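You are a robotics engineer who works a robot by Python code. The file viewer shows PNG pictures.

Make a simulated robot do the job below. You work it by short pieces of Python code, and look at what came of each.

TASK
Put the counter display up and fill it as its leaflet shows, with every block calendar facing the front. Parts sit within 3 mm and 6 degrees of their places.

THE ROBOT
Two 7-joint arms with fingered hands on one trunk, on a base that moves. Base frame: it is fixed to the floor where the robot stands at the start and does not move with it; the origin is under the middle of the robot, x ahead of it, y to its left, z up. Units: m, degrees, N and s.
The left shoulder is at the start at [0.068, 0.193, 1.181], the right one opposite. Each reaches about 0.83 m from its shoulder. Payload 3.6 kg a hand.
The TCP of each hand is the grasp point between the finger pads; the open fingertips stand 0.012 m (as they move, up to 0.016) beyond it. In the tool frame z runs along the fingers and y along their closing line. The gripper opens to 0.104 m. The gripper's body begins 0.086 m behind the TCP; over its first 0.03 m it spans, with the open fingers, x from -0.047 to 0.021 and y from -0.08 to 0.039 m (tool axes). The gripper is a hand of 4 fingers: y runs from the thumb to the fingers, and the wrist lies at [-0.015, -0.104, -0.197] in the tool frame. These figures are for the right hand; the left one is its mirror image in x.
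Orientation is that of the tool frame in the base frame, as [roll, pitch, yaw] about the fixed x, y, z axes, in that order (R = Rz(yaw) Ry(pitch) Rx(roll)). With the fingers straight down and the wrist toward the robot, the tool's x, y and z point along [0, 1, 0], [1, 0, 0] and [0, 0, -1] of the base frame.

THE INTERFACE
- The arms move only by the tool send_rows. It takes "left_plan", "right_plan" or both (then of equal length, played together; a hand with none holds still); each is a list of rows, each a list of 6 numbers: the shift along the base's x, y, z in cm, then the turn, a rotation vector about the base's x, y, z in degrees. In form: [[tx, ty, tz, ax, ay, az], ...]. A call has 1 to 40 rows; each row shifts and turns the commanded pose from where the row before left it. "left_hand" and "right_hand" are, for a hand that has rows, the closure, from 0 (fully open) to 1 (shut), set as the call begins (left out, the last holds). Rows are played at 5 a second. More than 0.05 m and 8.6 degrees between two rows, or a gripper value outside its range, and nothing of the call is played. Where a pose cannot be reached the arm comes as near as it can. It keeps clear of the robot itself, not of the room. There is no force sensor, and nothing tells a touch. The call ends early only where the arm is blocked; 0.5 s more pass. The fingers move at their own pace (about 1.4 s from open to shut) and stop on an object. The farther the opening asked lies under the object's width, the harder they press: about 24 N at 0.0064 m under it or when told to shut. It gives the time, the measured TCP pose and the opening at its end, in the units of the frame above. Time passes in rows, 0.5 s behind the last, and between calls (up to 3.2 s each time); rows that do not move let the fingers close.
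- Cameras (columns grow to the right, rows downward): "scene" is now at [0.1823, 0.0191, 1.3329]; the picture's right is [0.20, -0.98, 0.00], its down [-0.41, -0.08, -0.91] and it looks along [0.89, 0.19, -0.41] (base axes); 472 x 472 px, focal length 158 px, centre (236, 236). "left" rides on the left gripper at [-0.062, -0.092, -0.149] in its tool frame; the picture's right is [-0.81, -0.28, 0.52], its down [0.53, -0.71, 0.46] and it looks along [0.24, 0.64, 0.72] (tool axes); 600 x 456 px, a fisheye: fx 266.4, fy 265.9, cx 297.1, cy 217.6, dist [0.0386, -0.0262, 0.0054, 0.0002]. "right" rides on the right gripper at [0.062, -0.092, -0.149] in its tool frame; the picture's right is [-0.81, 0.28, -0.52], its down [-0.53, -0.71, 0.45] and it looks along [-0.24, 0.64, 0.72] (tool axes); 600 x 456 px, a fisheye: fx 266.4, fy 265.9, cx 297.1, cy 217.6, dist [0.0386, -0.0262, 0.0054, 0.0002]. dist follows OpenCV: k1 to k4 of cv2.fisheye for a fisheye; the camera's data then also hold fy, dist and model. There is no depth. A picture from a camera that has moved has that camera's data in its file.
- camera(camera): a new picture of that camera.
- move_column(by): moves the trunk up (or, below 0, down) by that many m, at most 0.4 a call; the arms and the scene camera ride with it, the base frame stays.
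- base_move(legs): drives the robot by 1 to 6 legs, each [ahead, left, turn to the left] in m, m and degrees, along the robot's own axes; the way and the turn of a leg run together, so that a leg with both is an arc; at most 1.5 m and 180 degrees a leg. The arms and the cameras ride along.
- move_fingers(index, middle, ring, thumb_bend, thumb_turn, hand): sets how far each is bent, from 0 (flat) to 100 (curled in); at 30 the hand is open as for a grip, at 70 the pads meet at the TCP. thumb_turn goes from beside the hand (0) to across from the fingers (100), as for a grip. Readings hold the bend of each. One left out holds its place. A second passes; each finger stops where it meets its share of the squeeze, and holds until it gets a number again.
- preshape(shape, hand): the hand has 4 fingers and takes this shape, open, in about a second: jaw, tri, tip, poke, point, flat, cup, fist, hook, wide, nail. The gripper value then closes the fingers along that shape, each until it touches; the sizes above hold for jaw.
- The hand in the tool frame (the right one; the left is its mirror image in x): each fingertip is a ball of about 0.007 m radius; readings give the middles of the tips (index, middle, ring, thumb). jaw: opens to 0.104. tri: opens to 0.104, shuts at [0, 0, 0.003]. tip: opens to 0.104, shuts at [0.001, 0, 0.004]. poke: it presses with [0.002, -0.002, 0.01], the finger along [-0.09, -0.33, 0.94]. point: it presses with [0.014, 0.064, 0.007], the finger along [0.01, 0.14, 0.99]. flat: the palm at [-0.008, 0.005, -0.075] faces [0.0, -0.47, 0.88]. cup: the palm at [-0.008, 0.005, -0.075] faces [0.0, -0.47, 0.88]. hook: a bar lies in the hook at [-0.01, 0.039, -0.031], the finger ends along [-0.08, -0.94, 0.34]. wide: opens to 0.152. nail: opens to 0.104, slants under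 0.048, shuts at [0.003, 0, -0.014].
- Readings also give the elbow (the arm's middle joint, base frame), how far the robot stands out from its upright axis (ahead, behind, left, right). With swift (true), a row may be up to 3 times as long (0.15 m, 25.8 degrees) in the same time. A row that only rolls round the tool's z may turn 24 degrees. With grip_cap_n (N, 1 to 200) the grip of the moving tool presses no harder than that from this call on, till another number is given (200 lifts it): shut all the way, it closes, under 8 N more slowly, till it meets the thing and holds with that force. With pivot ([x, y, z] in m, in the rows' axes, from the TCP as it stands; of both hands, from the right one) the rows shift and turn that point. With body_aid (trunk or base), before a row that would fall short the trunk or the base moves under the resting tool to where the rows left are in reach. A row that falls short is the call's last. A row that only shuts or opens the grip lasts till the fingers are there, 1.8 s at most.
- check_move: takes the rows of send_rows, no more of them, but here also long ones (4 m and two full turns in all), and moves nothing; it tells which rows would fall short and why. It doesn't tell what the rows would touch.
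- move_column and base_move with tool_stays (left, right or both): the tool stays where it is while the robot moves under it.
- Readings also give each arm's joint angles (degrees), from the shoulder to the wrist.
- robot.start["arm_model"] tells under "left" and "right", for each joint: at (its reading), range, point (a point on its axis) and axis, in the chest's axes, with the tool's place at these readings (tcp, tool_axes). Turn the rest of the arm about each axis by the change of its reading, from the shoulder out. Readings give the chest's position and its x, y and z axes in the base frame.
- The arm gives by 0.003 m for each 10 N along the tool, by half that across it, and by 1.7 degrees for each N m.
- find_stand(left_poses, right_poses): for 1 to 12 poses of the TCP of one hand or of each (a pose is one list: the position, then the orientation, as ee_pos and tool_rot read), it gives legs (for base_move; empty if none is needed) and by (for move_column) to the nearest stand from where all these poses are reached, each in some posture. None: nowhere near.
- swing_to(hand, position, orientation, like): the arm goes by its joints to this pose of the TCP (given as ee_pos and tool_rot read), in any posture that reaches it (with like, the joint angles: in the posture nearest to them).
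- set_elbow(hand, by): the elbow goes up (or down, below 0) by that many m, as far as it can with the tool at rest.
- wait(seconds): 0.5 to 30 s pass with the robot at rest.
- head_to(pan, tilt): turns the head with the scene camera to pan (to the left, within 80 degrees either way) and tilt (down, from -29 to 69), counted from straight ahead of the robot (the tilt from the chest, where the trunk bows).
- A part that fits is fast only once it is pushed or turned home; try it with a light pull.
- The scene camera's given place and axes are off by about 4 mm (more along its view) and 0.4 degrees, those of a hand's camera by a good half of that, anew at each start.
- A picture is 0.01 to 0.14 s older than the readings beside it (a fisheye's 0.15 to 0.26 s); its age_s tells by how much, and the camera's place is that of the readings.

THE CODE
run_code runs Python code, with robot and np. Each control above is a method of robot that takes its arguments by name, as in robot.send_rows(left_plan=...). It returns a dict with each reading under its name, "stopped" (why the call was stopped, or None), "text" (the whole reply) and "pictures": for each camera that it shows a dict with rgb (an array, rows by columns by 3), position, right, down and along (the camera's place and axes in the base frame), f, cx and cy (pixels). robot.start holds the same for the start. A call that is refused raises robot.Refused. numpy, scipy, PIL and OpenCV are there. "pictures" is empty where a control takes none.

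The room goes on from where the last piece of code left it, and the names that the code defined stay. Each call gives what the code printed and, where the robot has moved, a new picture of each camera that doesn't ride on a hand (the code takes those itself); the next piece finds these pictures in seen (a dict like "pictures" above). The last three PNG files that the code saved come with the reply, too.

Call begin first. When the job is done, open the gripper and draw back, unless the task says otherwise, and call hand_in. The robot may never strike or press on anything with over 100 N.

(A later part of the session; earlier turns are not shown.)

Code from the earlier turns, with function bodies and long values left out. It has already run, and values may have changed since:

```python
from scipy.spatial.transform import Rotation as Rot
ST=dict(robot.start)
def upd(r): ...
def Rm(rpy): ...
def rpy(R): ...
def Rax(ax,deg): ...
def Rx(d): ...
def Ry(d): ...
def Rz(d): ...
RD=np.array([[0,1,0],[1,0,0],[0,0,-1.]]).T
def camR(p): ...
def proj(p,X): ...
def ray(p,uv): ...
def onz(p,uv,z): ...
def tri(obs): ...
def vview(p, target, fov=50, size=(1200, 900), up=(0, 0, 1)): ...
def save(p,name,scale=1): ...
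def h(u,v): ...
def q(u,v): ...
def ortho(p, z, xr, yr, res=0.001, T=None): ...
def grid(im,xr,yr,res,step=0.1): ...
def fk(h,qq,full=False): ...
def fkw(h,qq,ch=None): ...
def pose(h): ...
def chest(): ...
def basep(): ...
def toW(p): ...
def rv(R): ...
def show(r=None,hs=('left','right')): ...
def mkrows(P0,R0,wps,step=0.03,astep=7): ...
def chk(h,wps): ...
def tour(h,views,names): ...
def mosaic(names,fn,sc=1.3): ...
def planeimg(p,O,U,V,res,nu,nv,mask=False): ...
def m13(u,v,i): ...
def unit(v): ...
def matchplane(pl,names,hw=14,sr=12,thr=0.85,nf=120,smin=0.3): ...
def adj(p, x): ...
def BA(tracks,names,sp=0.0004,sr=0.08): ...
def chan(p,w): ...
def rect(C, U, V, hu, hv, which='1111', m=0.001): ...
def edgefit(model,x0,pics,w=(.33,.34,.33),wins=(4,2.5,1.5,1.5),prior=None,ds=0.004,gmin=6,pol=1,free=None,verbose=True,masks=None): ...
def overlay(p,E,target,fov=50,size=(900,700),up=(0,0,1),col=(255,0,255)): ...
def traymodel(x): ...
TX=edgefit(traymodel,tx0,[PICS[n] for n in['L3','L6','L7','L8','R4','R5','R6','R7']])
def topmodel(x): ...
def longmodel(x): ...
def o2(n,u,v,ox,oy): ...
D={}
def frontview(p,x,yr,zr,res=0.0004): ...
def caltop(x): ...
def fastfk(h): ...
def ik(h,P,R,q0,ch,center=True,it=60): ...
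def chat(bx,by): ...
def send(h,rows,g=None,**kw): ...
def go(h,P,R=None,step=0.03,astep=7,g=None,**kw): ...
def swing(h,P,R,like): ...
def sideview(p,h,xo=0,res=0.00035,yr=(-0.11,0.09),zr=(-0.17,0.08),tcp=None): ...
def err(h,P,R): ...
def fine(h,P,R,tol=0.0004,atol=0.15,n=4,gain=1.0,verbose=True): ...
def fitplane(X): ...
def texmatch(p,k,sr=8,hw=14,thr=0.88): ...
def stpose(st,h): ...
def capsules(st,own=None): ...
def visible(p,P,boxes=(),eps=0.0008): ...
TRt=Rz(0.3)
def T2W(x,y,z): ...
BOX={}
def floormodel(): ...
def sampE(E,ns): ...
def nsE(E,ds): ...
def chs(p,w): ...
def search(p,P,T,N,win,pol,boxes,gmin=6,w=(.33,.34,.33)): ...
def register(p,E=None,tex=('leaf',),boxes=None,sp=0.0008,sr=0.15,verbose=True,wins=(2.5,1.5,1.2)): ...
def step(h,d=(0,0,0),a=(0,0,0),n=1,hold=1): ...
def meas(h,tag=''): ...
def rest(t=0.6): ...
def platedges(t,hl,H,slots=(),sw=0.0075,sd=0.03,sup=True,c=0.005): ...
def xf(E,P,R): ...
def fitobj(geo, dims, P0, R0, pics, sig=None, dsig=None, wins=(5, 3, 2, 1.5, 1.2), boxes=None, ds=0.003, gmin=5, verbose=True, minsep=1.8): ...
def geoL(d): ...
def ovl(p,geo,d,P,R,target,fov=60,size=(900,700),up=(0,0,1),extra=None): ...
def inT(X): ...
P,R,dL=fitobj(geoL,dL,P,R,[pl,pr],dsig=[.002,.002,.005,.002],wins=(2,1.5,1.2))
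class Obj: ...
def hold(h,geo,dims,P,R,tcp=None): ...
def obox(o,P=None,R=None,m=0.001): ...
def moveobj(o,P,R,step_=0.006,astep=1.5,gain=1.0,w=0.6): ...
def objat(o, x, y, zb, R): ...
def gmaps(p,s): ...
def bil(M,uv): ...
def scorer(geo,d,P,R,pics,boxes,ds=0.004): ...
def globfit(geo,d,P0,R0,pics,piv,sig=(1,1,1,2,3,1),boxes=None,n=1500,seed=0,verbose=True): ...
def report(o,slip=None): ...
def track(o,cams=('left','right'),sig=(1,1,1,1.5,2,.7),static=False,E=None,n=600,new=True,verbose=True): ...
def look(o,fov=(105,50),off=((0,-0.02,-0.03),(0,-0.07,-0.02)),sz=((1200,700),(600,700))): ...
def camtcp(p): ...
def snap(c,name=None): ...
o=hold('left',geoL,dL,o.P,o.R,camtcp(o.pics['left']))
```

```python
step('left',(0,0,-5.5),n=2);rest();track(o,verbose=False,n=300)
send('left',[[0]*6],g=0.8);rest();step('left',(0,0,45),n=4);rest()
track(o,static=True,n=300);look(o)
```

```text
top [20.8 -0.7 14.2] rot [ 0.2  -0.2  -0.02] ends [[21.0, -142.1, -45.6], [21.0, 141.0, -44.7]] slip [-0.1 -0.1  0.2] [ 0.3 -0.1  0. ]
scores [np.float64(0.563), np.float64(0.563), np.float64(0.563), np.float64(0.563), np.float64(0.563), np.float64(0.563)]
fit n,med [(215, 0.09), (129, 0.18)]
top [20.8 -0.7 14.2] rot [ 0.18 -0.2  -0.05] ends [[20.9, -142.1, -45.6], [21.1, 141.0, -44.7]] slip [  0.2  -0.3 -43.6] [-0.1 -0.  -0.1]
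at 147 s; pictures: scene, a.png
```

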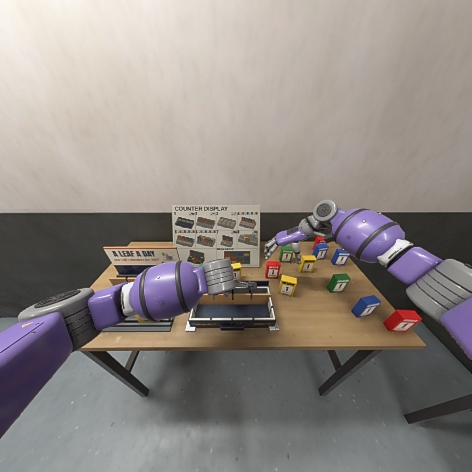

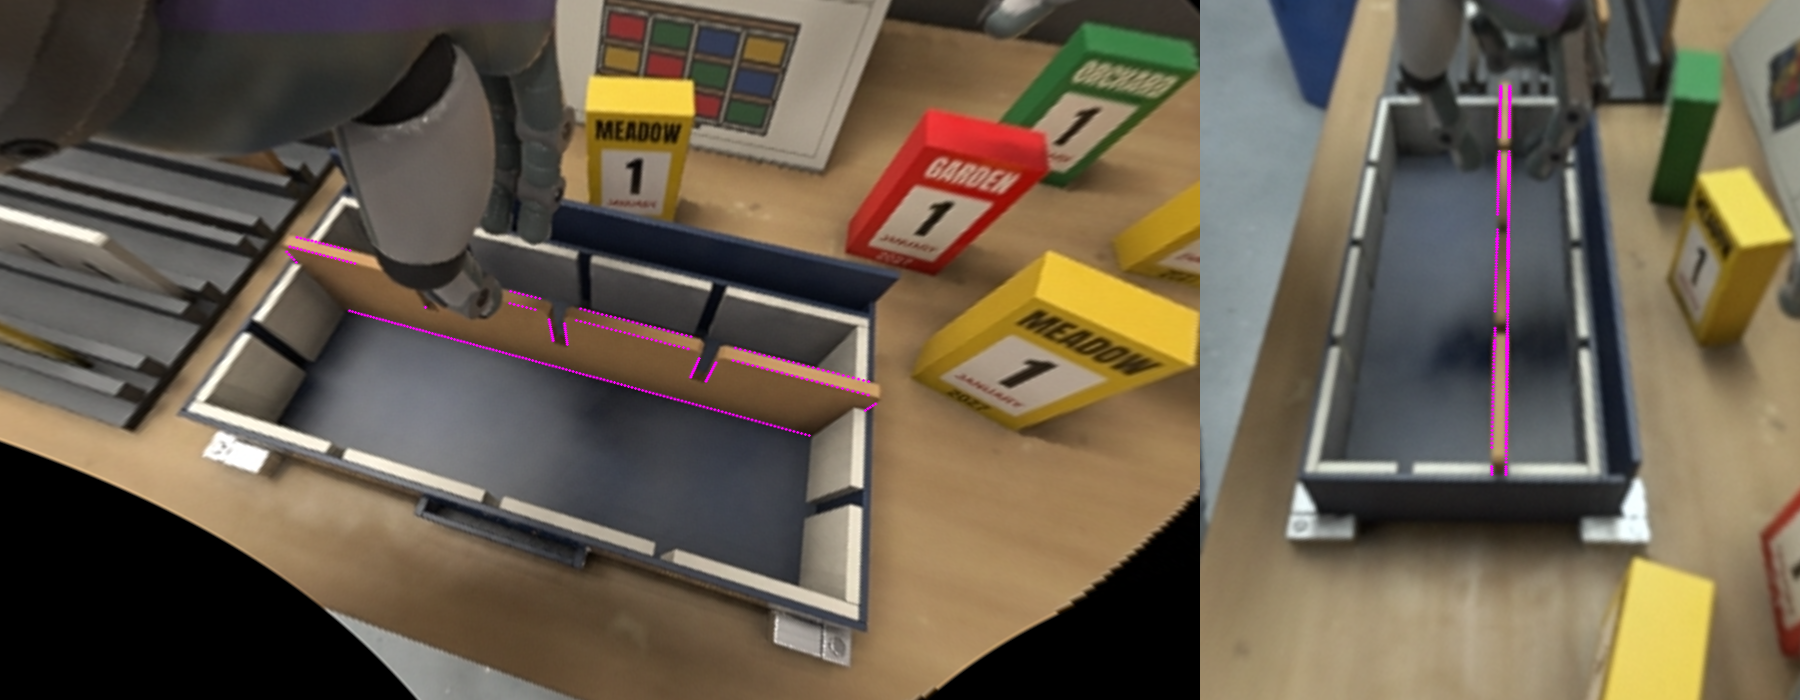

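```python
LONGB=o;BOX['longB']=obox(o,m=0)
ims=[]
for g in[0.80,0.86,0.89]:
    send('left',[[0]*6],g=g);rest();print(g,ST['left_gripper_width'],ST['left_fingertips'])
    pl=register(snap('left'),verbose=False);p=register(snap('right'),verbose=False);ims.append(sideview(p,'left',0.009,tcp=pl['tcp'],res=0.0003,yr=(-0.08,0.08),zr=(-0.15,0.04)))
save(np.hstack(ims),'a')
```

```text
0.8 0.0211 [[-0.0078, 0.0168, 0.0038], [0.0087, 0.0166, 0.0039], [0.0258, -0.0068, -0.054], [-0.0002, -0.0191, 0.0029]]
0.86 0.0119 [[-0.0087, 0.0139, 0.0048], [0.0089, 0.0142, 0.004], [0.0258, -0.0068, -0.054], [0.0001, -0.0152, 0.0028]]
0.89 0.0094 [[-0.0082, 0.0129, 0.0051], [0.0089, 0.0134, 0.0034], [0.0258, -0.0068, -0.054], [-0.0013, -0.0131, 0.0037]]
at 151 s; pictures: scene, a.png
```

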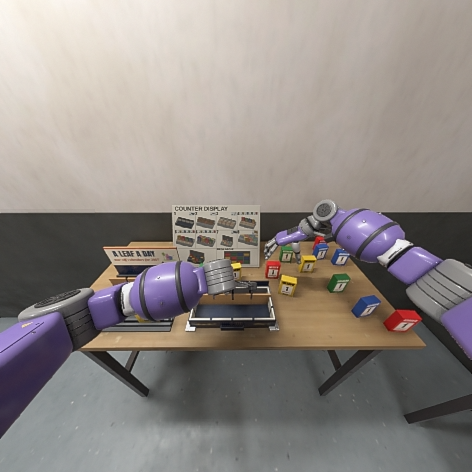

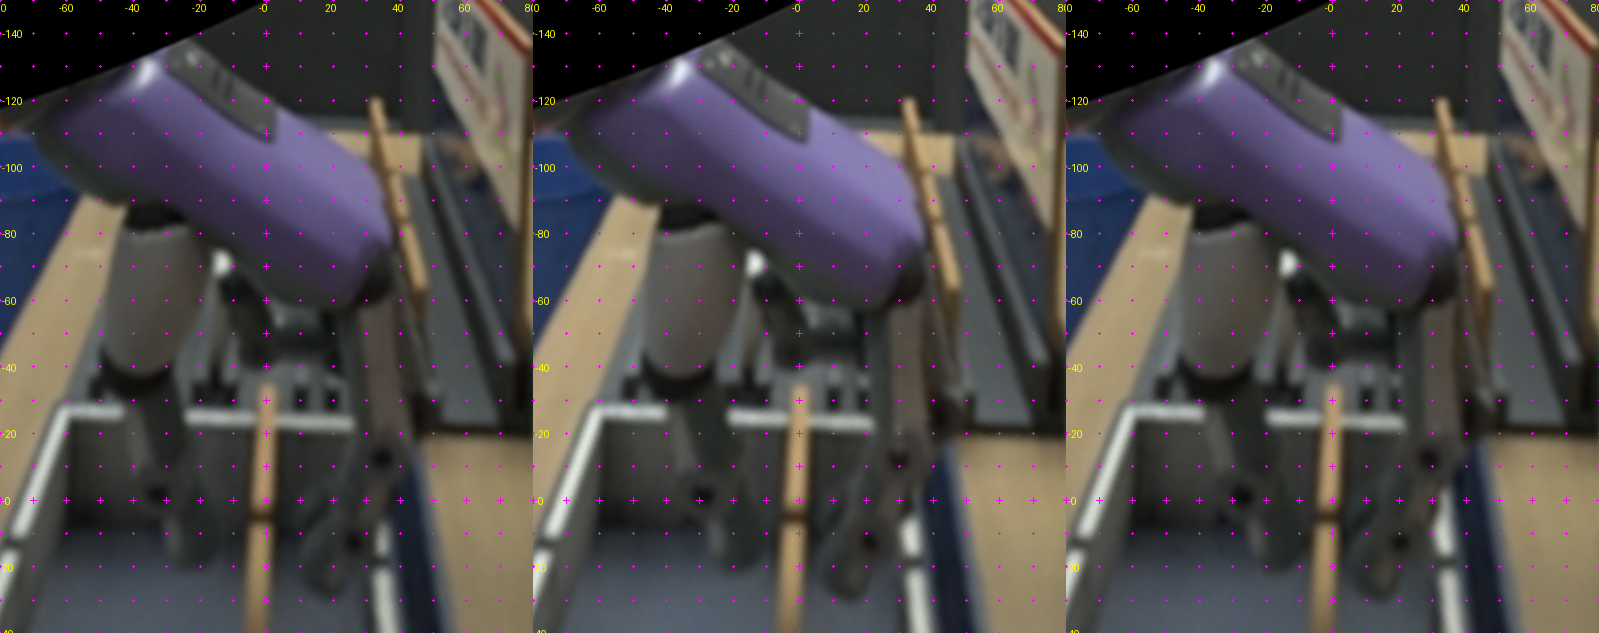

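```python
send('left',[[0]*6],g=0.85)
go('left',[0.60,0.30,1.0],RD);Rg=Rz(0.25)@Ry(-7)@RD;Pg=np.array([0.6638,0.5225,0.918])
go('left',[0.63,0.5225,0.97],Rg);go('left',Pg+[0,0,0.028],Rg,step=0.008);rest();show(None,['left'])
def rackE(keys):
    return sum([longmodel(D[k]) if k.startswith('long') else topmodel(D[k]) for k in keys],[])
p=register(snap('left'),E=rackE(['long2','s1','s2','s3','tag'])+traymodel(TX),tex=('leaf','hdr'));print(p['tcp'][0]-Pg,ST['left_gripper_width'])
save(p,'a',2)
```

```text
left [0.6635 0.5237 0.9464] rot [-0.1 -7.   0.6] w 0.0122 q [65.0, 67.6, -69.4, 87.0, 53.0, -34.6, 34.2] el [0.27 0.6  1.21]
base [0.1231 0.1279 0.    ] chest [0.1238 0.1284 1.2947] t 157.6
reg left edges 286 0.4 tex 44 0.08 dTCP [ 0.53 -0.33  0.11] [-0.05 -0.   -0.  ]
[0.0008 0.0011 0.0277] 0.0122
at 158 s; pictures: scene, a.png
```

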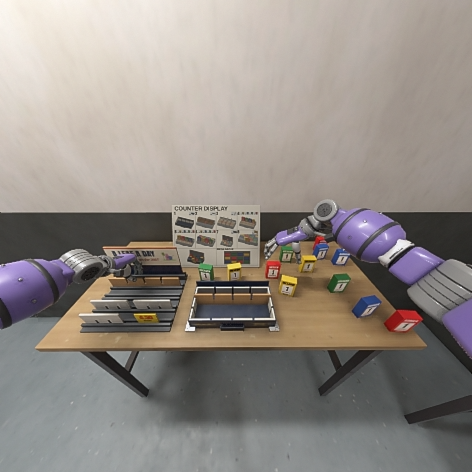

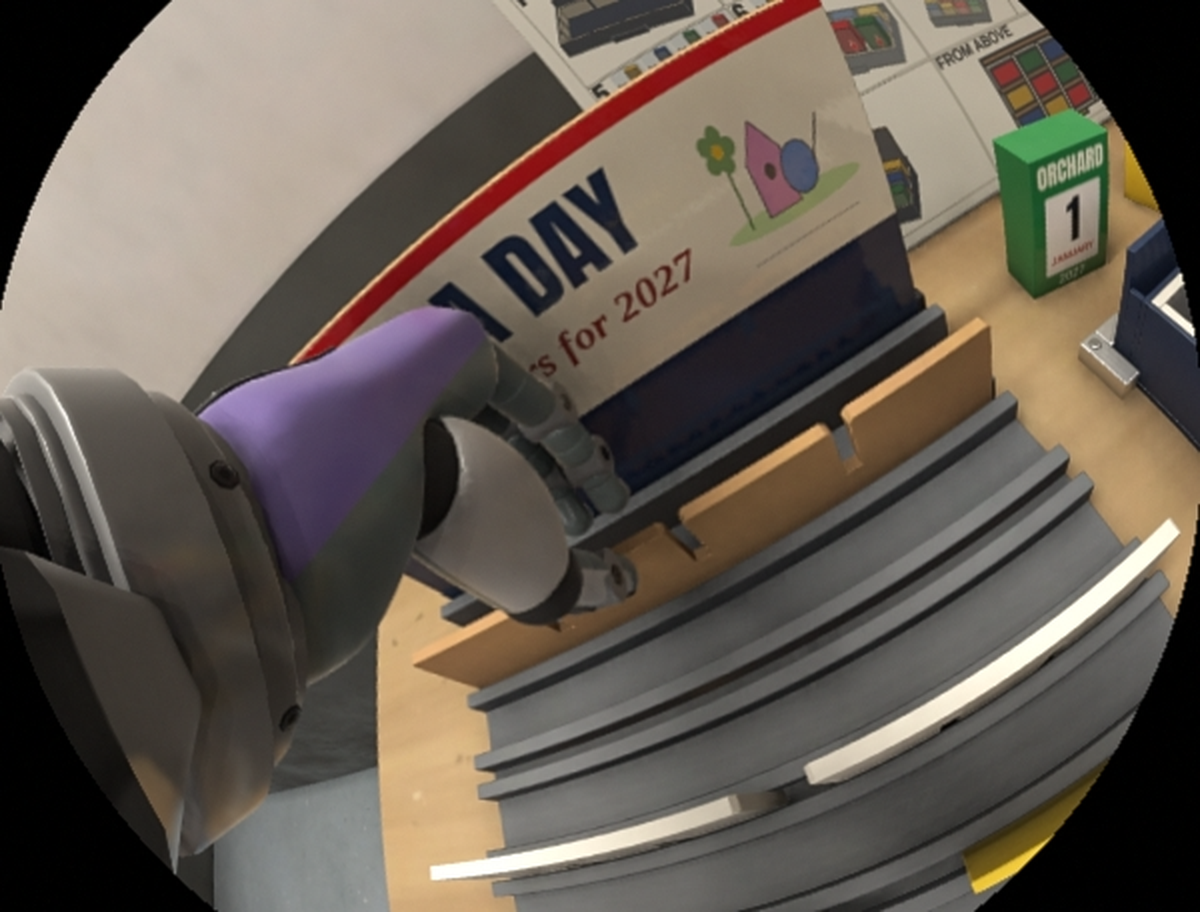

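```python
step('left',(0,-1,-28),n=5);rest();show(None,['left'])
RE=rackE(['s1','s2','s3','tag'])+traymodel(TX)
p=register(snap('left'),E=RE,tex=('leaf','hdr'));print(p['tcp'][0]-Pg)
send('left',[[0]*6],g=1.0,grip_cap_n=14);rest();print(ST['left_fingertips'])
p=register(snap('left'),E=RE,tex=('leaf','hdr'))
o=hold('left',geoL,dL,np.array([0.666,0.503,0.9255]),Rz(0.25),p['tcp'])
o.P,o.R,_=globfit(geoL,dL,o.P,o.R,[p],o.P+[0,0,-0.06],sig=(1,1,1,.5,3,.5));o=hold('left',geoL,dL,o.P,o.R,p['tcp']);print(o.P,rv(o.R))
step('left',(0,0,20),n=4);rest();track(o,cams=('left',),E=RE);look(o)
```

```text
left [0.6644 0.5237 0.9168] rot [-0.1 -7.   0.6] w 0.0122 q [62.3, 65.4, -69.6, 83.9, 50.4, -31.4, 35.4] el [0.27 0.59 1.2 ]
base [0.1231 0.1279 0.    ] chest [0.1238 0.1284 1.2947] t 159.5
reg left edges 163 0.56 tex 29 0.2 dTCP [-0.11 -0.25  0.79] [0.04 0.06 0.01]
[ 0.0005  0.0002 -0.0003]
[[-0.0086, 0.0073, 0.0034], [0.0085, 0.0083, 0.0034], [0.026, -0.0078, -0.0624], [-0.0003, -0.0076, 0.0034]]
reg left edges 163 0.57 tex 29 0.2 dTCP [-0.14 -0.15  0.89] [0.05 0.07 0.02]
scores [np.float64(0.637), np.float64(0.635), np.float64(0.635), np.float64(0.635), np.float64(0.634), np.float64(0.634)]
fit n,med [(220, 0.21)]
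[0.6637 0.5016 0.9254] [ 0.4343 -1.5014  0.462 ]
scores [np.float64(0.646), np.float64(0.645), np.float64(0.645), np.float64(0.645), np.float64(0.645), np.float64(0.645)]
fit n,med [(199, 0.08)]
top [ 91.4 358.8  45.1] rot [ 1.76 -2.66 -0.87] ends [[92.1, 219.1, -18.6], [96.2, 502.1, -9.8]] slip [-1.2  0.8  0.9] [ 0.6 -1.9 -1.1]
at 163 s; pictures: scene, a.png
```

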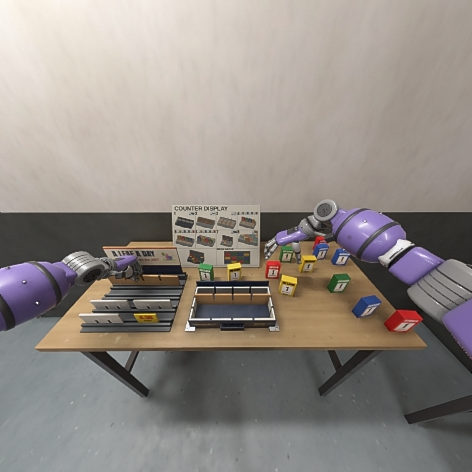

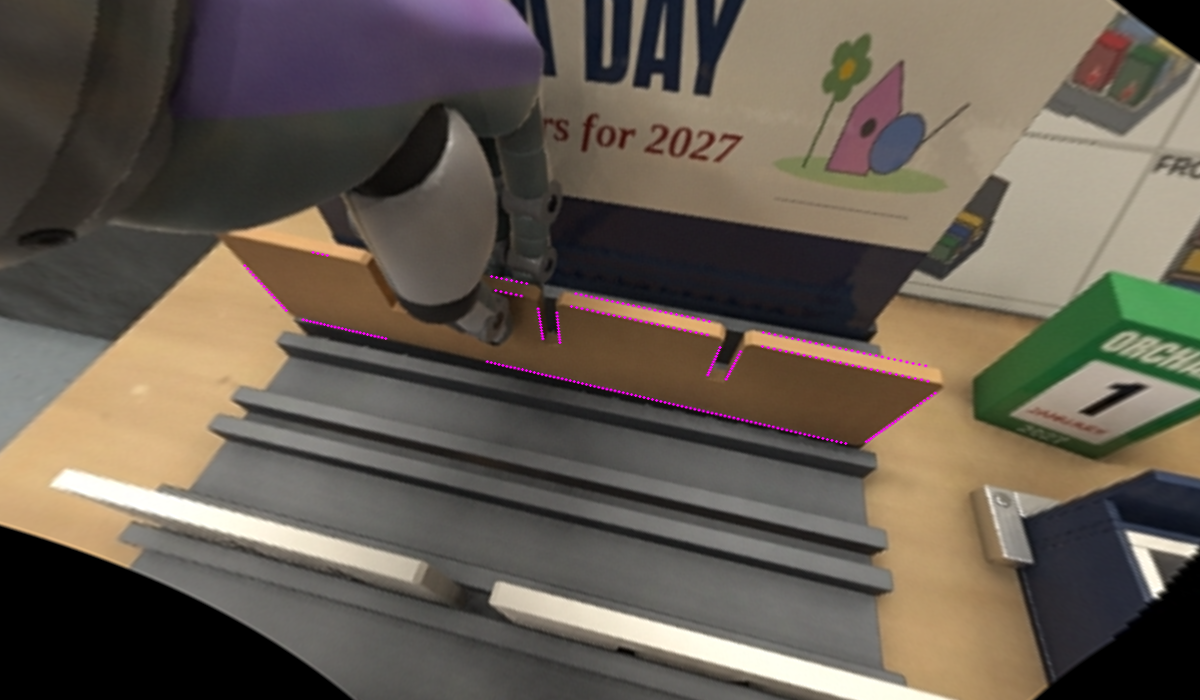

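```python
step('left',(-15,0,65),n=6);rest();track(o,cams=('left',),E=RE,verbose=False)
go('right',[0.64,-0.05,1.02],Rz(75)@RD)
Pt,Rt=objat(o,-21.1,0,45,TRt);Rd=Rt@o.R.T;Ptcp=Pt+Rd@(o.tcp[0]-o.P);Rtcp=Rd@o.tcp[1]
go('left',[Ptcp[0]+0.03,0.42,Ptcp[2]],Rtcp,step=0.02);go('left',Ptcp,Rtcp,step=0.025)
step('left',(0,0,-25),n=3);rest();track(o,sig=(1.5,1.5,1.5,2,3,1.5),n=1200);look(o);show()
```

```text
top [ 76.4 360.4 103. ] rot [ 2.36 -3.62 -0.22] ends [[79.8, 221.4, 38.0], [80.5, 504.3, 49.6]] slip [ 0.1 -0.3 -0.1] [ 1.2 -0.1  0.8]
scores [np.float64(0.516), np.float64(0.516), np.float64(0.516), np.float64(0.516), np.float64(0.408), np.float64(0.273)]
fit n,med [(203, 0.1), (202, 0.13)]
top [-22.5   0.3  76.9] rot [-1.2  -0.36 -3.71] ends [[-31.3, -142.1, 20.5], [-13.0, 140.3, 14.6]] slip [-1.7 -0.2  0.6] [-1.1 -0.4 -3.8]
left [0.5514 0.1635 0.9756] rot [-2.4 -3.4  0.9] w 0.0002 q [66.7, 32.7, -76.2, 121.1, 21.0, -90.8, 80.7] el [0.37 0.47 1.14]
right [ 0.6401 -0.0503  1.0197] rot [ 0.   0.2 74.9] w 0.1039 q [77.4, 45.7, -62.9, 79.7, 98.9, -69.7, -50.0] el [ 0.36 -0.27  1.2 ]
base [0.1231 0.1279 0.    ] chest [0.1249 0.1288 1.2954] t 172.1
at 172 s; pictures: scene, a.png
```

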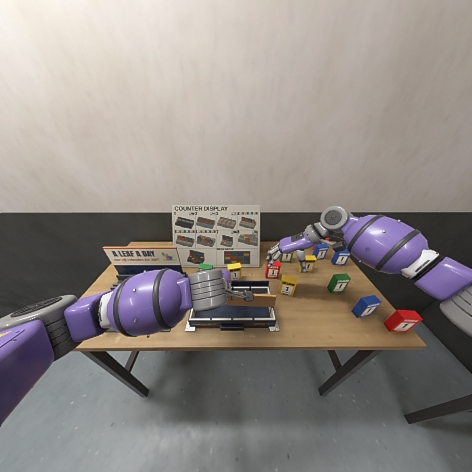

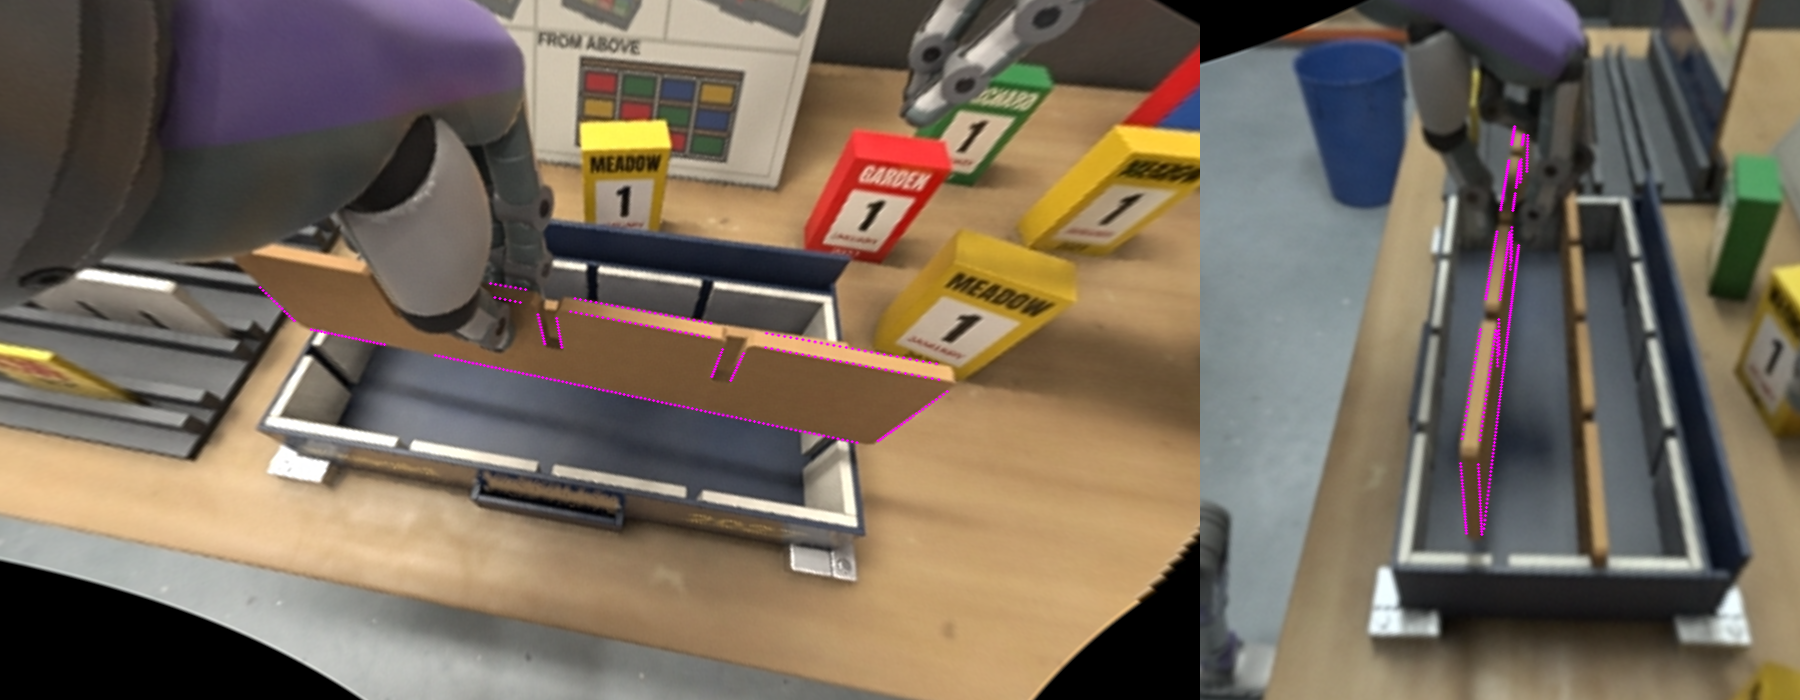

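```python
moveobj(o,*objat(o,-21.1,0,11,TRt@Rx(-0.8)),astep=0.8,step_=0.003);track(o,verbose=False,sig=(1,1,1,1.5,2,1.2))
moveobj(o,*objat(o,-21.1,0,5,TRt@Rx(-0.8)),astep=0.5,step_=0.002);track(o,verbose=False,sig=(1,1,1,1.5,2,1.2));look(o)
```

```text
top [-22.    0.5  73.7] rot [-2.91 -0.69  2.66] ends [[-14.7, -143.7, 21.7], [-27.7, 138.7, 7.2]] slip [-1.   0.3  3.4] [-2.5 -0.3  2.6]
top [-17.3   2.   61. ] rot [0.69 1.21 1.59] ends [[-14.6, -138.8, -0.1], [-22.4, 144.2, 3.4]] slip [ 2.9  1.  -3.4] [1.9 1.1 1.5]
at 177 s; pictures: scene, a.png
```

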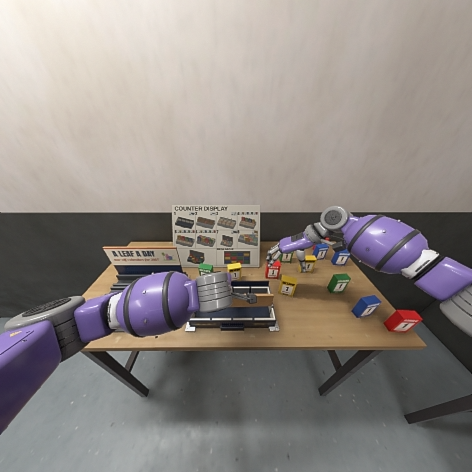

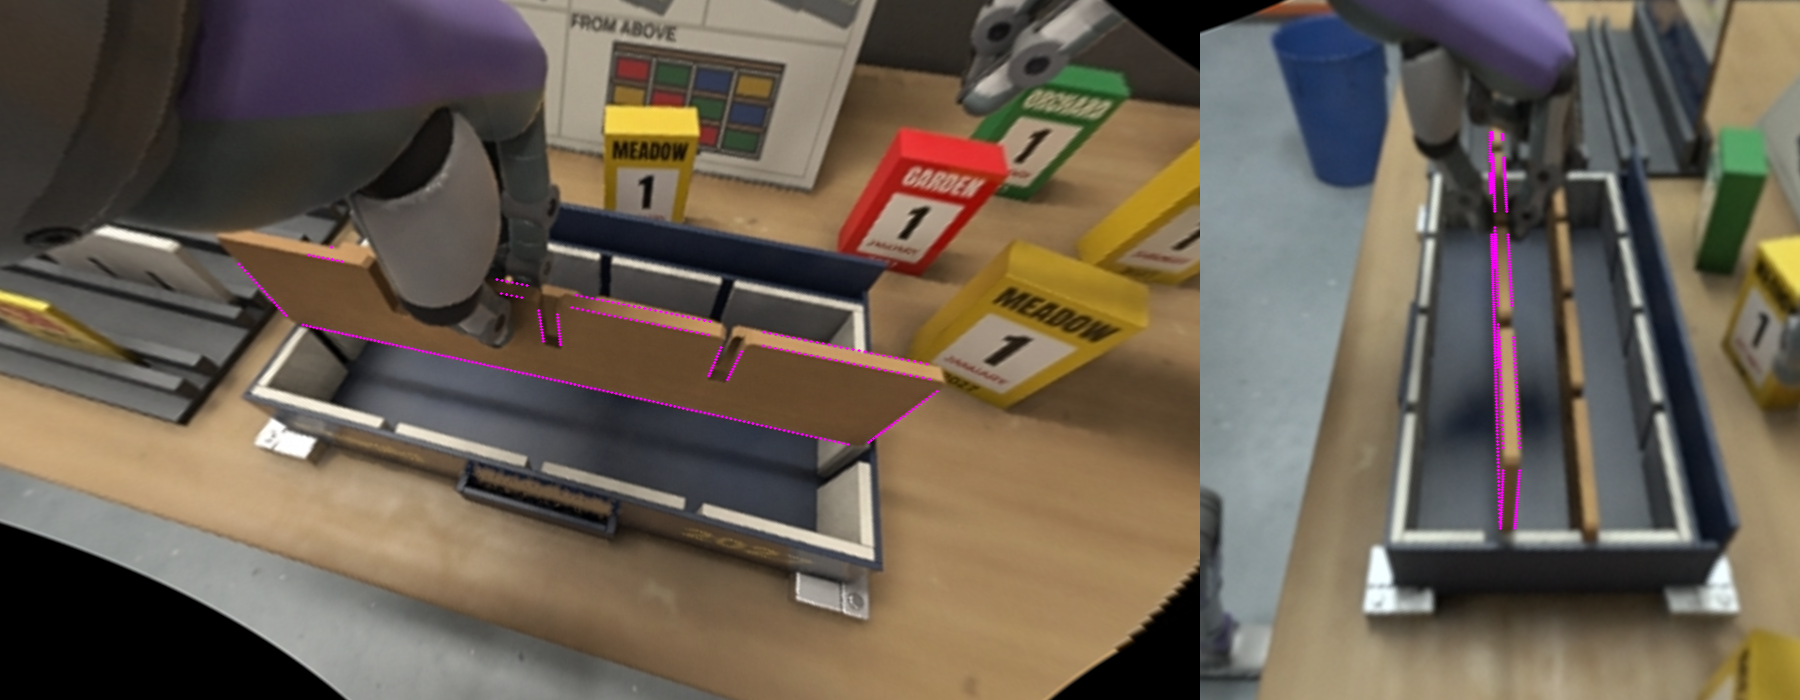

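```python
step('left',(0,0,5),n=2)
for i in range(6):
    rest(0.7);track(o,verbose=False,sig=(1.5,1.5,1.5,1.5,2,1.5));print('   ',round(o.score,3),ST['left_fingertips'],ST['left_bend'])
```

```text
top [-17.6   1.6  65.4] rot [1.89 1.58 0.39] ends [[-18.4, -137.9, 1.4], [-20.2, 145.1, 10.8]] slip [-0.3 -0.3 -0.5] [ 1.2  0.4 -1.2]
    0.546 [[-0.007, 0.007, 0.0042], [0.0087, 0.0077, 0.0039], [0.0248, -0.0031, -0.0655], [0.0012, -0.0082, 0.0026]] [69.0, 69.0, 100.0, 70.0, 100.0]
top [-17.7   1.7  65.4] rot [1.88 1.58 0.38] ends [[-18.4, -137.8, 1.4], [-20.2, 145.1, 10.7]] slip [ 0.  0. -0.] [-0. -0. -0.]
    0.541 [[-0.007, 0.007, 0.0042], [0.0087, 0.0077, 0.0039], [0.0248, -0.0031, -0.0655], [0.0012, -0.0082, 0.0026]] [69.0, 69.0, 100.0, 70.0, 100.0]
top [-17.7   1.7  65.3] rot [1.9  1.58 0.4 ] ends [[-18.4, -137.8, 1.3], [-20.2, 145.1, 10.7]] slip [ 0. -0. -0.] [0. 0. 0.]
    0.537 [[-0.007, 0.007, 0.0042], [0.0087, 0.0077, 0.0039], [0.0248, -0.0031, -0.0655], [0.0012, -0.0082, 0.0026]] [69.0, 69.0, 100.0, 70.0, 100.0]
top [-17.7   1.7  65.3] rot [1.9  1.58 0.4 ] ends [[-18.4, -137.8, 1.3], [-20.2, 145.1, 10.7]] slip [-0.  0.  0.] [0. 0. 0.]
    0.542 [[-0.007, 0.007, 0.0042], [0.0087, 0.0077, 0.0039], [0.0248, -0.0031, -0.0655], [0.0012, -0.0082, 0.0026]] [69.0, 69.0, 100.0, 70.0, 100.0]
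top [-17.7   1.7  65.4] rot [1.89 1.59 0.39] ends [[-18.4, -137.8, 1.4], [-20.2, 145.1, 10.7]] slip [-0. -0.  0.] [-0.  0. -0.]
    0.547 [[-0.007, 0.007, 0.0042], [0.0087, 0.0077, 0.0039], [0.0248, -0.0031, -0.0655], [0.0012, -0.0082, 0.0026]] [69.0, 69.0, 100.0, 70.0, 100.0]
top [-17.6   1.7  65.3] rot [1.9  1.59 0.39] ends [[-18.4, -137.8, 1.3], [-20.2, 145.1, 10.7]] slip [ 0.  0. -0.] [0. 0. 0.]
    0.541 [[-0.007, 0.007, 0.0042], [0.0087, 0.0077, 0.0039], [0.0248, -0.0031, -0.0655], [0.0012, -0.0082, 0.0026]] [69.0, 69.0, 100.0, 70.0, 100.0]
at 182 s; pictures: scene
```

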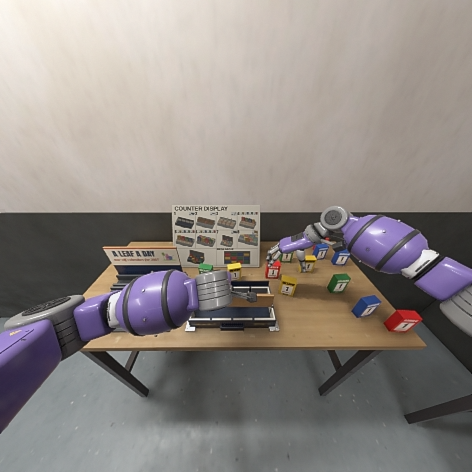

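```python
def globfit(geo,d,P0,R0,pics,piv,sig=(1,1,1,2,3,1),boxes=None,n=1500,seed=0,verbose=True,k=6):
    boxes=list(BOX.values()) if boxes is None else boxes
    rng=np.random.default_rng(seed);sig=np.array(sig,float)*np.r_[[.001]*3,[1]*3]
    def ap(x):
        dR=Rot.from_rotvec(np.radians(x[3:])).as_matrix();return piv+dR@(P0-piv)+x[:3],dR@R0
    sc=scorer(geo,d,P0,R0,pics,boxes)
    ev=lambda X,s:np.array([sc(*ap(x),s) for x in X])-0.002*((X/sig)**2).sum(1)
    X=rng.normal(size=(n,6))*sig*rng.uniform(0.2,1.3,(n,1));X[0]=0;S=ev(X,1.6)
    X=X[np.argsort(-S)[:12]];S=ev(X,1.1)
    for it in range(4):   # hill climbing on each of the 12
        for j in range(len(X)):
            Y=X[j]+rng.normal(size=(12,6))*sig*0.35*0.75**it;s=ev(Y,1.1)
            if s.max()>S[j]: X[j]=Y[s.argmax()];S[j]=s.max()
    res=[]
    for x in [np.zeros(6)]+list(X[np.argsort(-S)[:k]]):
        P,R=ap(x);P,R,_=fitobj(geo,d,P,R,pics,wins=(2,1.5,1.2),boxes=boxes,verbose=False,sig=[.002,.002,.002,2,2,2])
        res.append((scorer(geo,d,P,R,pics,boxes)(P,R,0.6),P,R))
    res.sort(key=lambda r:-r[0])
    print('scores',[int(r[0]*1000) for r in res],end=' ')
    P,R,_=fitobj(geo,d,res[0][1],res[0][2],pics,wins=(1.5,1.2),boxes=boxes,verbose=verbose)
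    return P,R,res[0][0]
SG=(1.2,1.2,1.2,1.5,2,1.5)
moveobj(o,*objat(o,-21.1,0.8,6,TRt@Rx(1.3)),astep=0.5,step_=0.002);track(o,verbose=False,sig=SG)
```

```text
scores [544, 544, 544, 544, 544, 544, 544] top [-22.9  -0.2  65.7] rot [ 1.32 -0.36 -1.18] ends [[-25.4, -140.4, 3.0], [-19.6, 142.6, 9.6]] slip [-1.1  0.3  0.1] [-0.1 -0.7 -1.1]
at 183 s; pictures: scene
```

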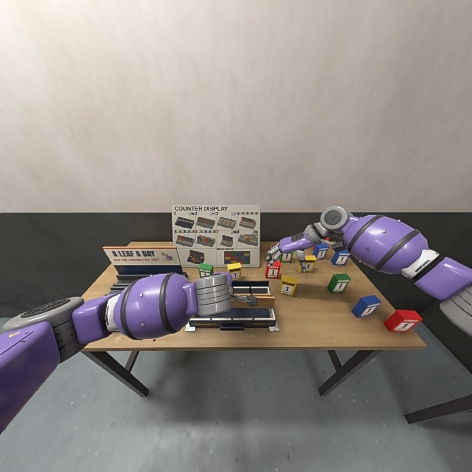

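```python
def ends(o):
    cc,hs=o.geo(o.d)[1];return [inT(o.P+o.R@[0,s*hs[1],-2*hs[2]]) for s in(-1,1)]
step('left',(2.5,-0.3,0),(0,0,0.4),n=5);rest();track(o,verbose=False,sig=SG)
```

```text
scores [536, 536, 536, 536, 536, 536, 536] top [-20.3  -0.7  66. ] rot [ 1.41 -0.3  -0.68] ends [[-21.7, -140.7, 3.2], [-18.3, 142.3, 10.1]] slip [-0.1 -0.   0.2] [ 0.1  0.  -0. ]
at 185 s; pictures: scene
```

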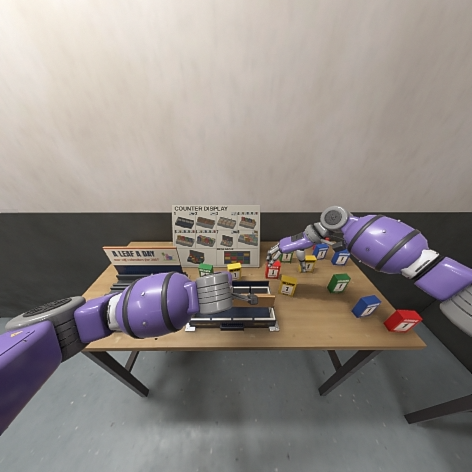

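```python
step('left',(0.2,0,-7.5),(0,0,0.1),n=8);rest();track(o,verbose=False,sig=SG)
```

```text
scores [550, 550, 550, 550, 550, 550, 550] top [-20.2  -0.9  58.7] rot [ 1.38 -0.37 -0.65] ends [[-21.4, -141.0, -4.1], [-18.3, 142.0, 2.8]] slip [-0.1 -0.   0. ] [-0.  -0.1  0. ]
at 188 s; pictures: scene
```

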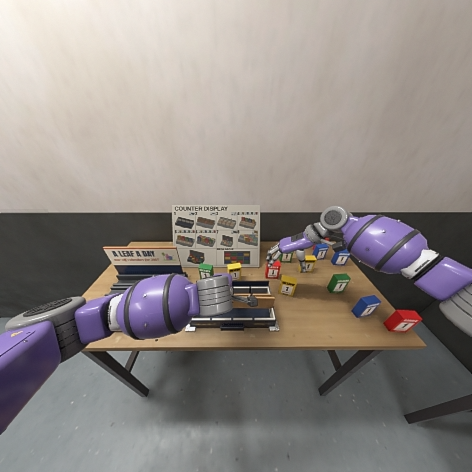

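```python
step('left',(-1.6,-0.3,-0.5),(0,0,0.55),n=5);rest();track(o,verbose=False,sig=SG)
```

```text
scores [550, 550, 550, 550, 550, 550, 550] top [-21.8  -1.7  59. ] rot [ 1.21 -2.33 -0.82] ends [[-21.4, -142.0, -3.3], [-17.4, 141.1, 2.8]] slip [-0.9 -0.8  0.4] [-0.2 -1.9 -0.7]
at 190 s; pictures: scene
```

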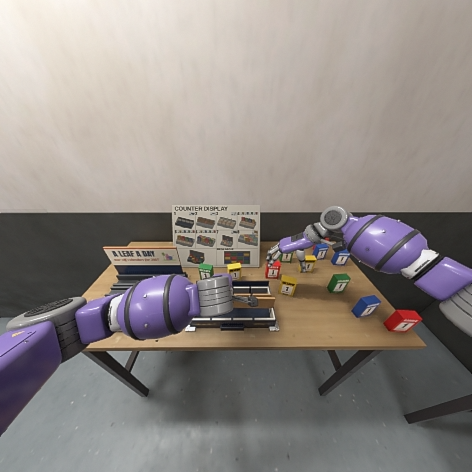

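```python
def pivotmove(o,piv,a,d=(0,0,0),n=5):
    dR=Rot.from_rotvec(np.radians(TRt@np.array(a,float))).as_matrix();Pn=piv+dR@(o.tcp[0]-piv)+TRt@np.array(d)/1000
    step(o.h,(Pn-o.tcp[0])*1000,TRt@np.array(a,float),n);rest()
def endW(o,s):
    cc,hs=o.geo(o.d)[1];return o.P+o.R@[0,s*hs[1],-2*hs[2]]
pivotmove(o,endW(o,-1),(0,1.8,0.7),(0,0.5,-0.7),n=8);track(o,verbose=False,sig=SG);print(ST['left_fingertips'])
```

```text
scores [558, 558, 558, 558, 558, 558, 558] top [-22.6  -1.   57.9] rot [ 0.81 -1.19  0.01] ends [[-21.4, -141.7, -3.5], [-21.5, 141.4, 0.5]] slip [ 0.1 -0.1 -0.1] [-0.4 -0.3  0.3]
[[-0.0089, 0.0054, 0.0039], [0.0081, 0.0067, 0.0039], [0.0248, -0.0031, -0.0655], [-0.0002, -0.0092, 0.0028]]
at 192 s; pictures: scene
```

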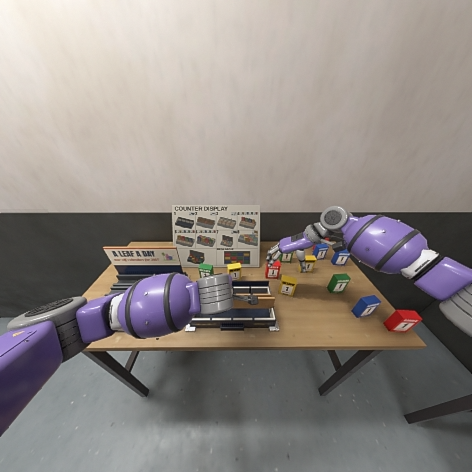

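```python
step('left',(0.3,0,-5),n=6);rest();track(o,verbose=False,sig=SG)
if max(e[2] for e in ends(o))<-2.5:
    for zb in(-14,-28,-41):
        moveobj(o,*objat(o,-21.1,0,zb,TRt),step_=0.003,astep=0.5);track(o,verbose=False,n=300)
        if np.abs(o.slip[0]).max()>2 or np.abs(o.slip[1]).max()>2: print('slip!');break
look(o)
```

```text
scores [559, 559, 559, 559, 559, 559, 559] top [-21.5  -0.4  52.8] rot [ 0.85 -1.    0.02] ends [[-20.4, -141.1, -8.7], [-20.5, 142.0, -4.5]] slip [ 0.  -0.1  0. ] [0.  0.2 0. ]
scores [570, 570, 570, 570, 570, 570, 570] top [-21.8  -0.3  46.1] rot [ 0.08 -0.15  0.01] ends [[-21.6, -141.8, -13.4], [-21.6, 141.3, -13.0]] slip [-0.   0.1  0.1] [-0.2 -0.2 -0. ]
scores [582, 582, 582, 582, 582, 582, 582] top [-21.1   0.1  30.7] rot [-0.28  0.56  0.04] ends [[-21.6, -141.8, -27.9], [-21.8, 141.4, -29.3]] slip [ 0.2 -0.1  0.2] [ 0.1  0.7 -0. ]
scores [615, 615, 615, 615, 615, 615, 615] top [-20.9  -0.   18.7] rot [ 0.15 -0.05 -0.11] ends [[-21.1, -141.4, -41.0], [-20.6, 141.7, -40.3]] slip [-0.1 -0.   0.1] [-0.1 -0.1 -0.2]
at 200 s; pictures: scene, a.png
```

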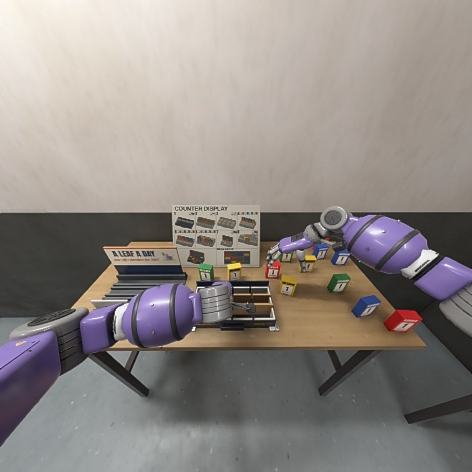

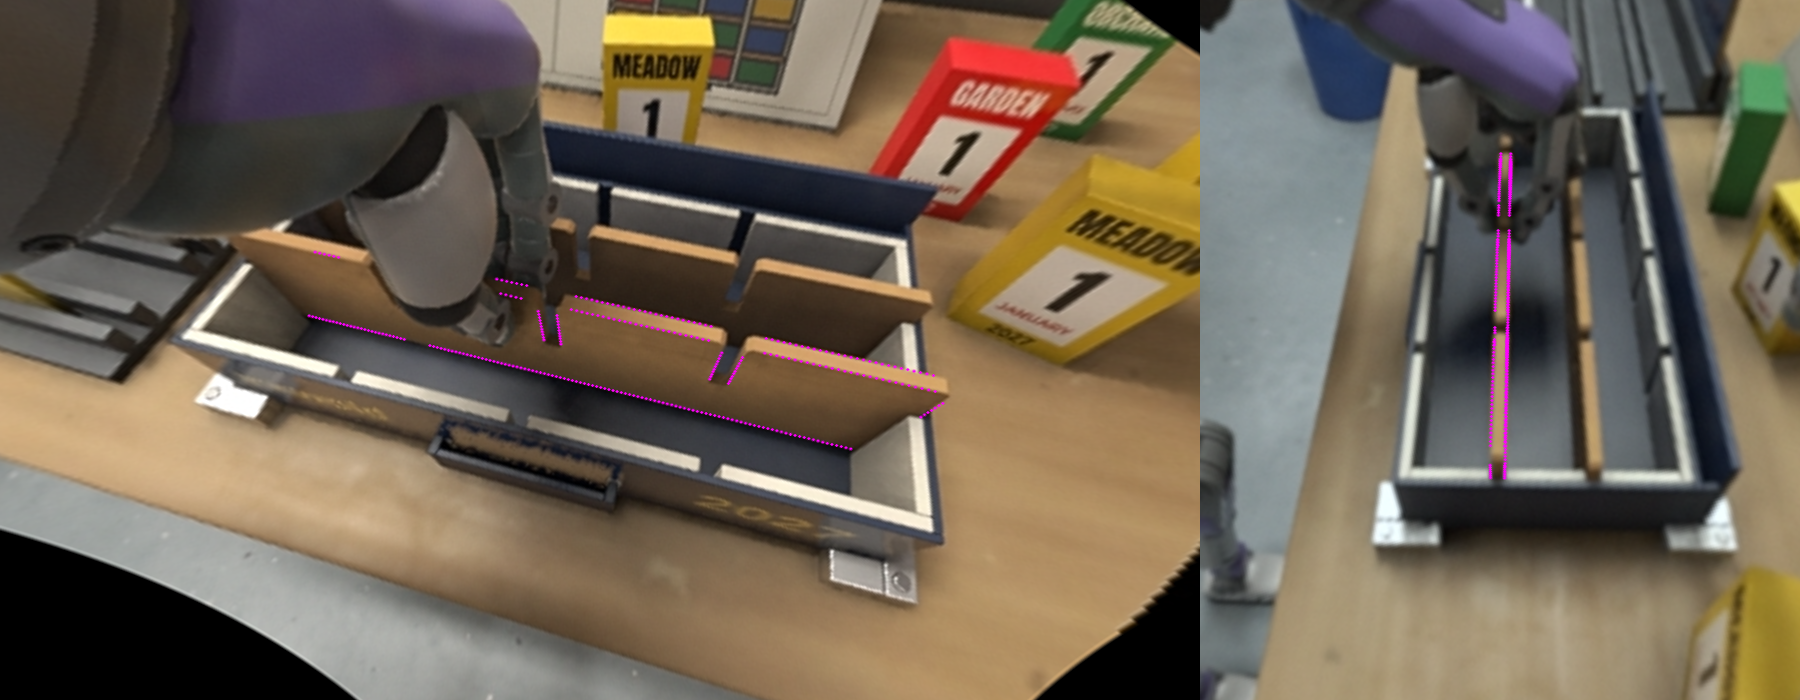

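```python
step('left',(0,0,-5.2),n=3);rest();track(o,verbose=False,n=300)
send('left',[[0]*6],g=0.84);rest();step('left',(0,0,50),n=5);rest()
track(o,static=True,n=300);LONGF=o;BOX['longF']=obox(o,m=0)
track(LONGB,static=True,n=300,new=False) if False else None
look(o);show()
for y in(-0.07,0,0.07):
    for z in(0.92,1.0):
        qq,e,mg,el=ik('left',T2W(0,y,z),Rz(-90)@RD,ST['left_joint angles'],chest());print(y,z,np.round(qq),round(e,4),round(mg),el)
```

```text
scores [572, 572, 572, 572, 572, 572, 572] top [-20.9   0.   14.3] rot [ 0.1  -0.23  0.01] ends [[-20.7, -141.4, -45.3], [-20.7, 141.7, -44.8]] slip [-0.2 -0.1  0.3] [-0.  -0.2  0.1]
scores [569, 569, 569, 569, 569, 569, 569] fit n,med [(214, 0.13), (125, 0.17)]
top [-20.9   0.   14.3] rot [-0.03 -0.22 -0.08] ends [[-20.9, -141.6, -45.0], [-20.5, 141.5, -45.2]] slip [  1.1   0.3 -49.2] [-0.1  0.  -0. ]
left [0.5537 0.1631 0.9607] rot [-0.6 -1.9  3.3] w 0.016 q [65.9, 30.5, -76.7, 118.2, 20.5, -92.8, 81.3] el [0.38 0.46 1.13]
right [ 0.64   -0.0502  1.0197] rot [ 0.   0.2 75. ] w 0.1039 q [77.3, 45.7, -63.0, 79.5, 98.9, -69.7, -50.1] el [ 0.36 -0.27  1.2 ]
base [0.1231 0.1279 0.    ] chest [0.1245 0.1288 1.2958] t 205.5
-0.07 0.92 [ 75.  21. -80.  80.  88. -54. -40.] 0.0 44 [0.4145 0.4045 1.1562]
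-0.07 1.0 [ 84.  23. -81.  87.  92. -58. -33.] 0.0 46 [0.429  0.4179 1.2027]
0 0.92 [ 73.  31. -78.  85.  91. -56. -47.] 0.0 54 [0.3932 0.4567 1.1575]
0 1.0 [ 83.  34. -79.  92.  96. -60. -39.] 0.0 52 [0.4052 0.4708 1.2031]
0.07 0.92 [ 71.  40. -74.  87.  96. -59. -55.] 0.0 56 [0.3679 0.4993 1.1628]
0.07 1.0 [ 81.  43. -76.  94. 101. -63. -48.] 0.0 50 [0.3763 0.5141 1.2064]
at 205 s; pictures: scene, a.png
```

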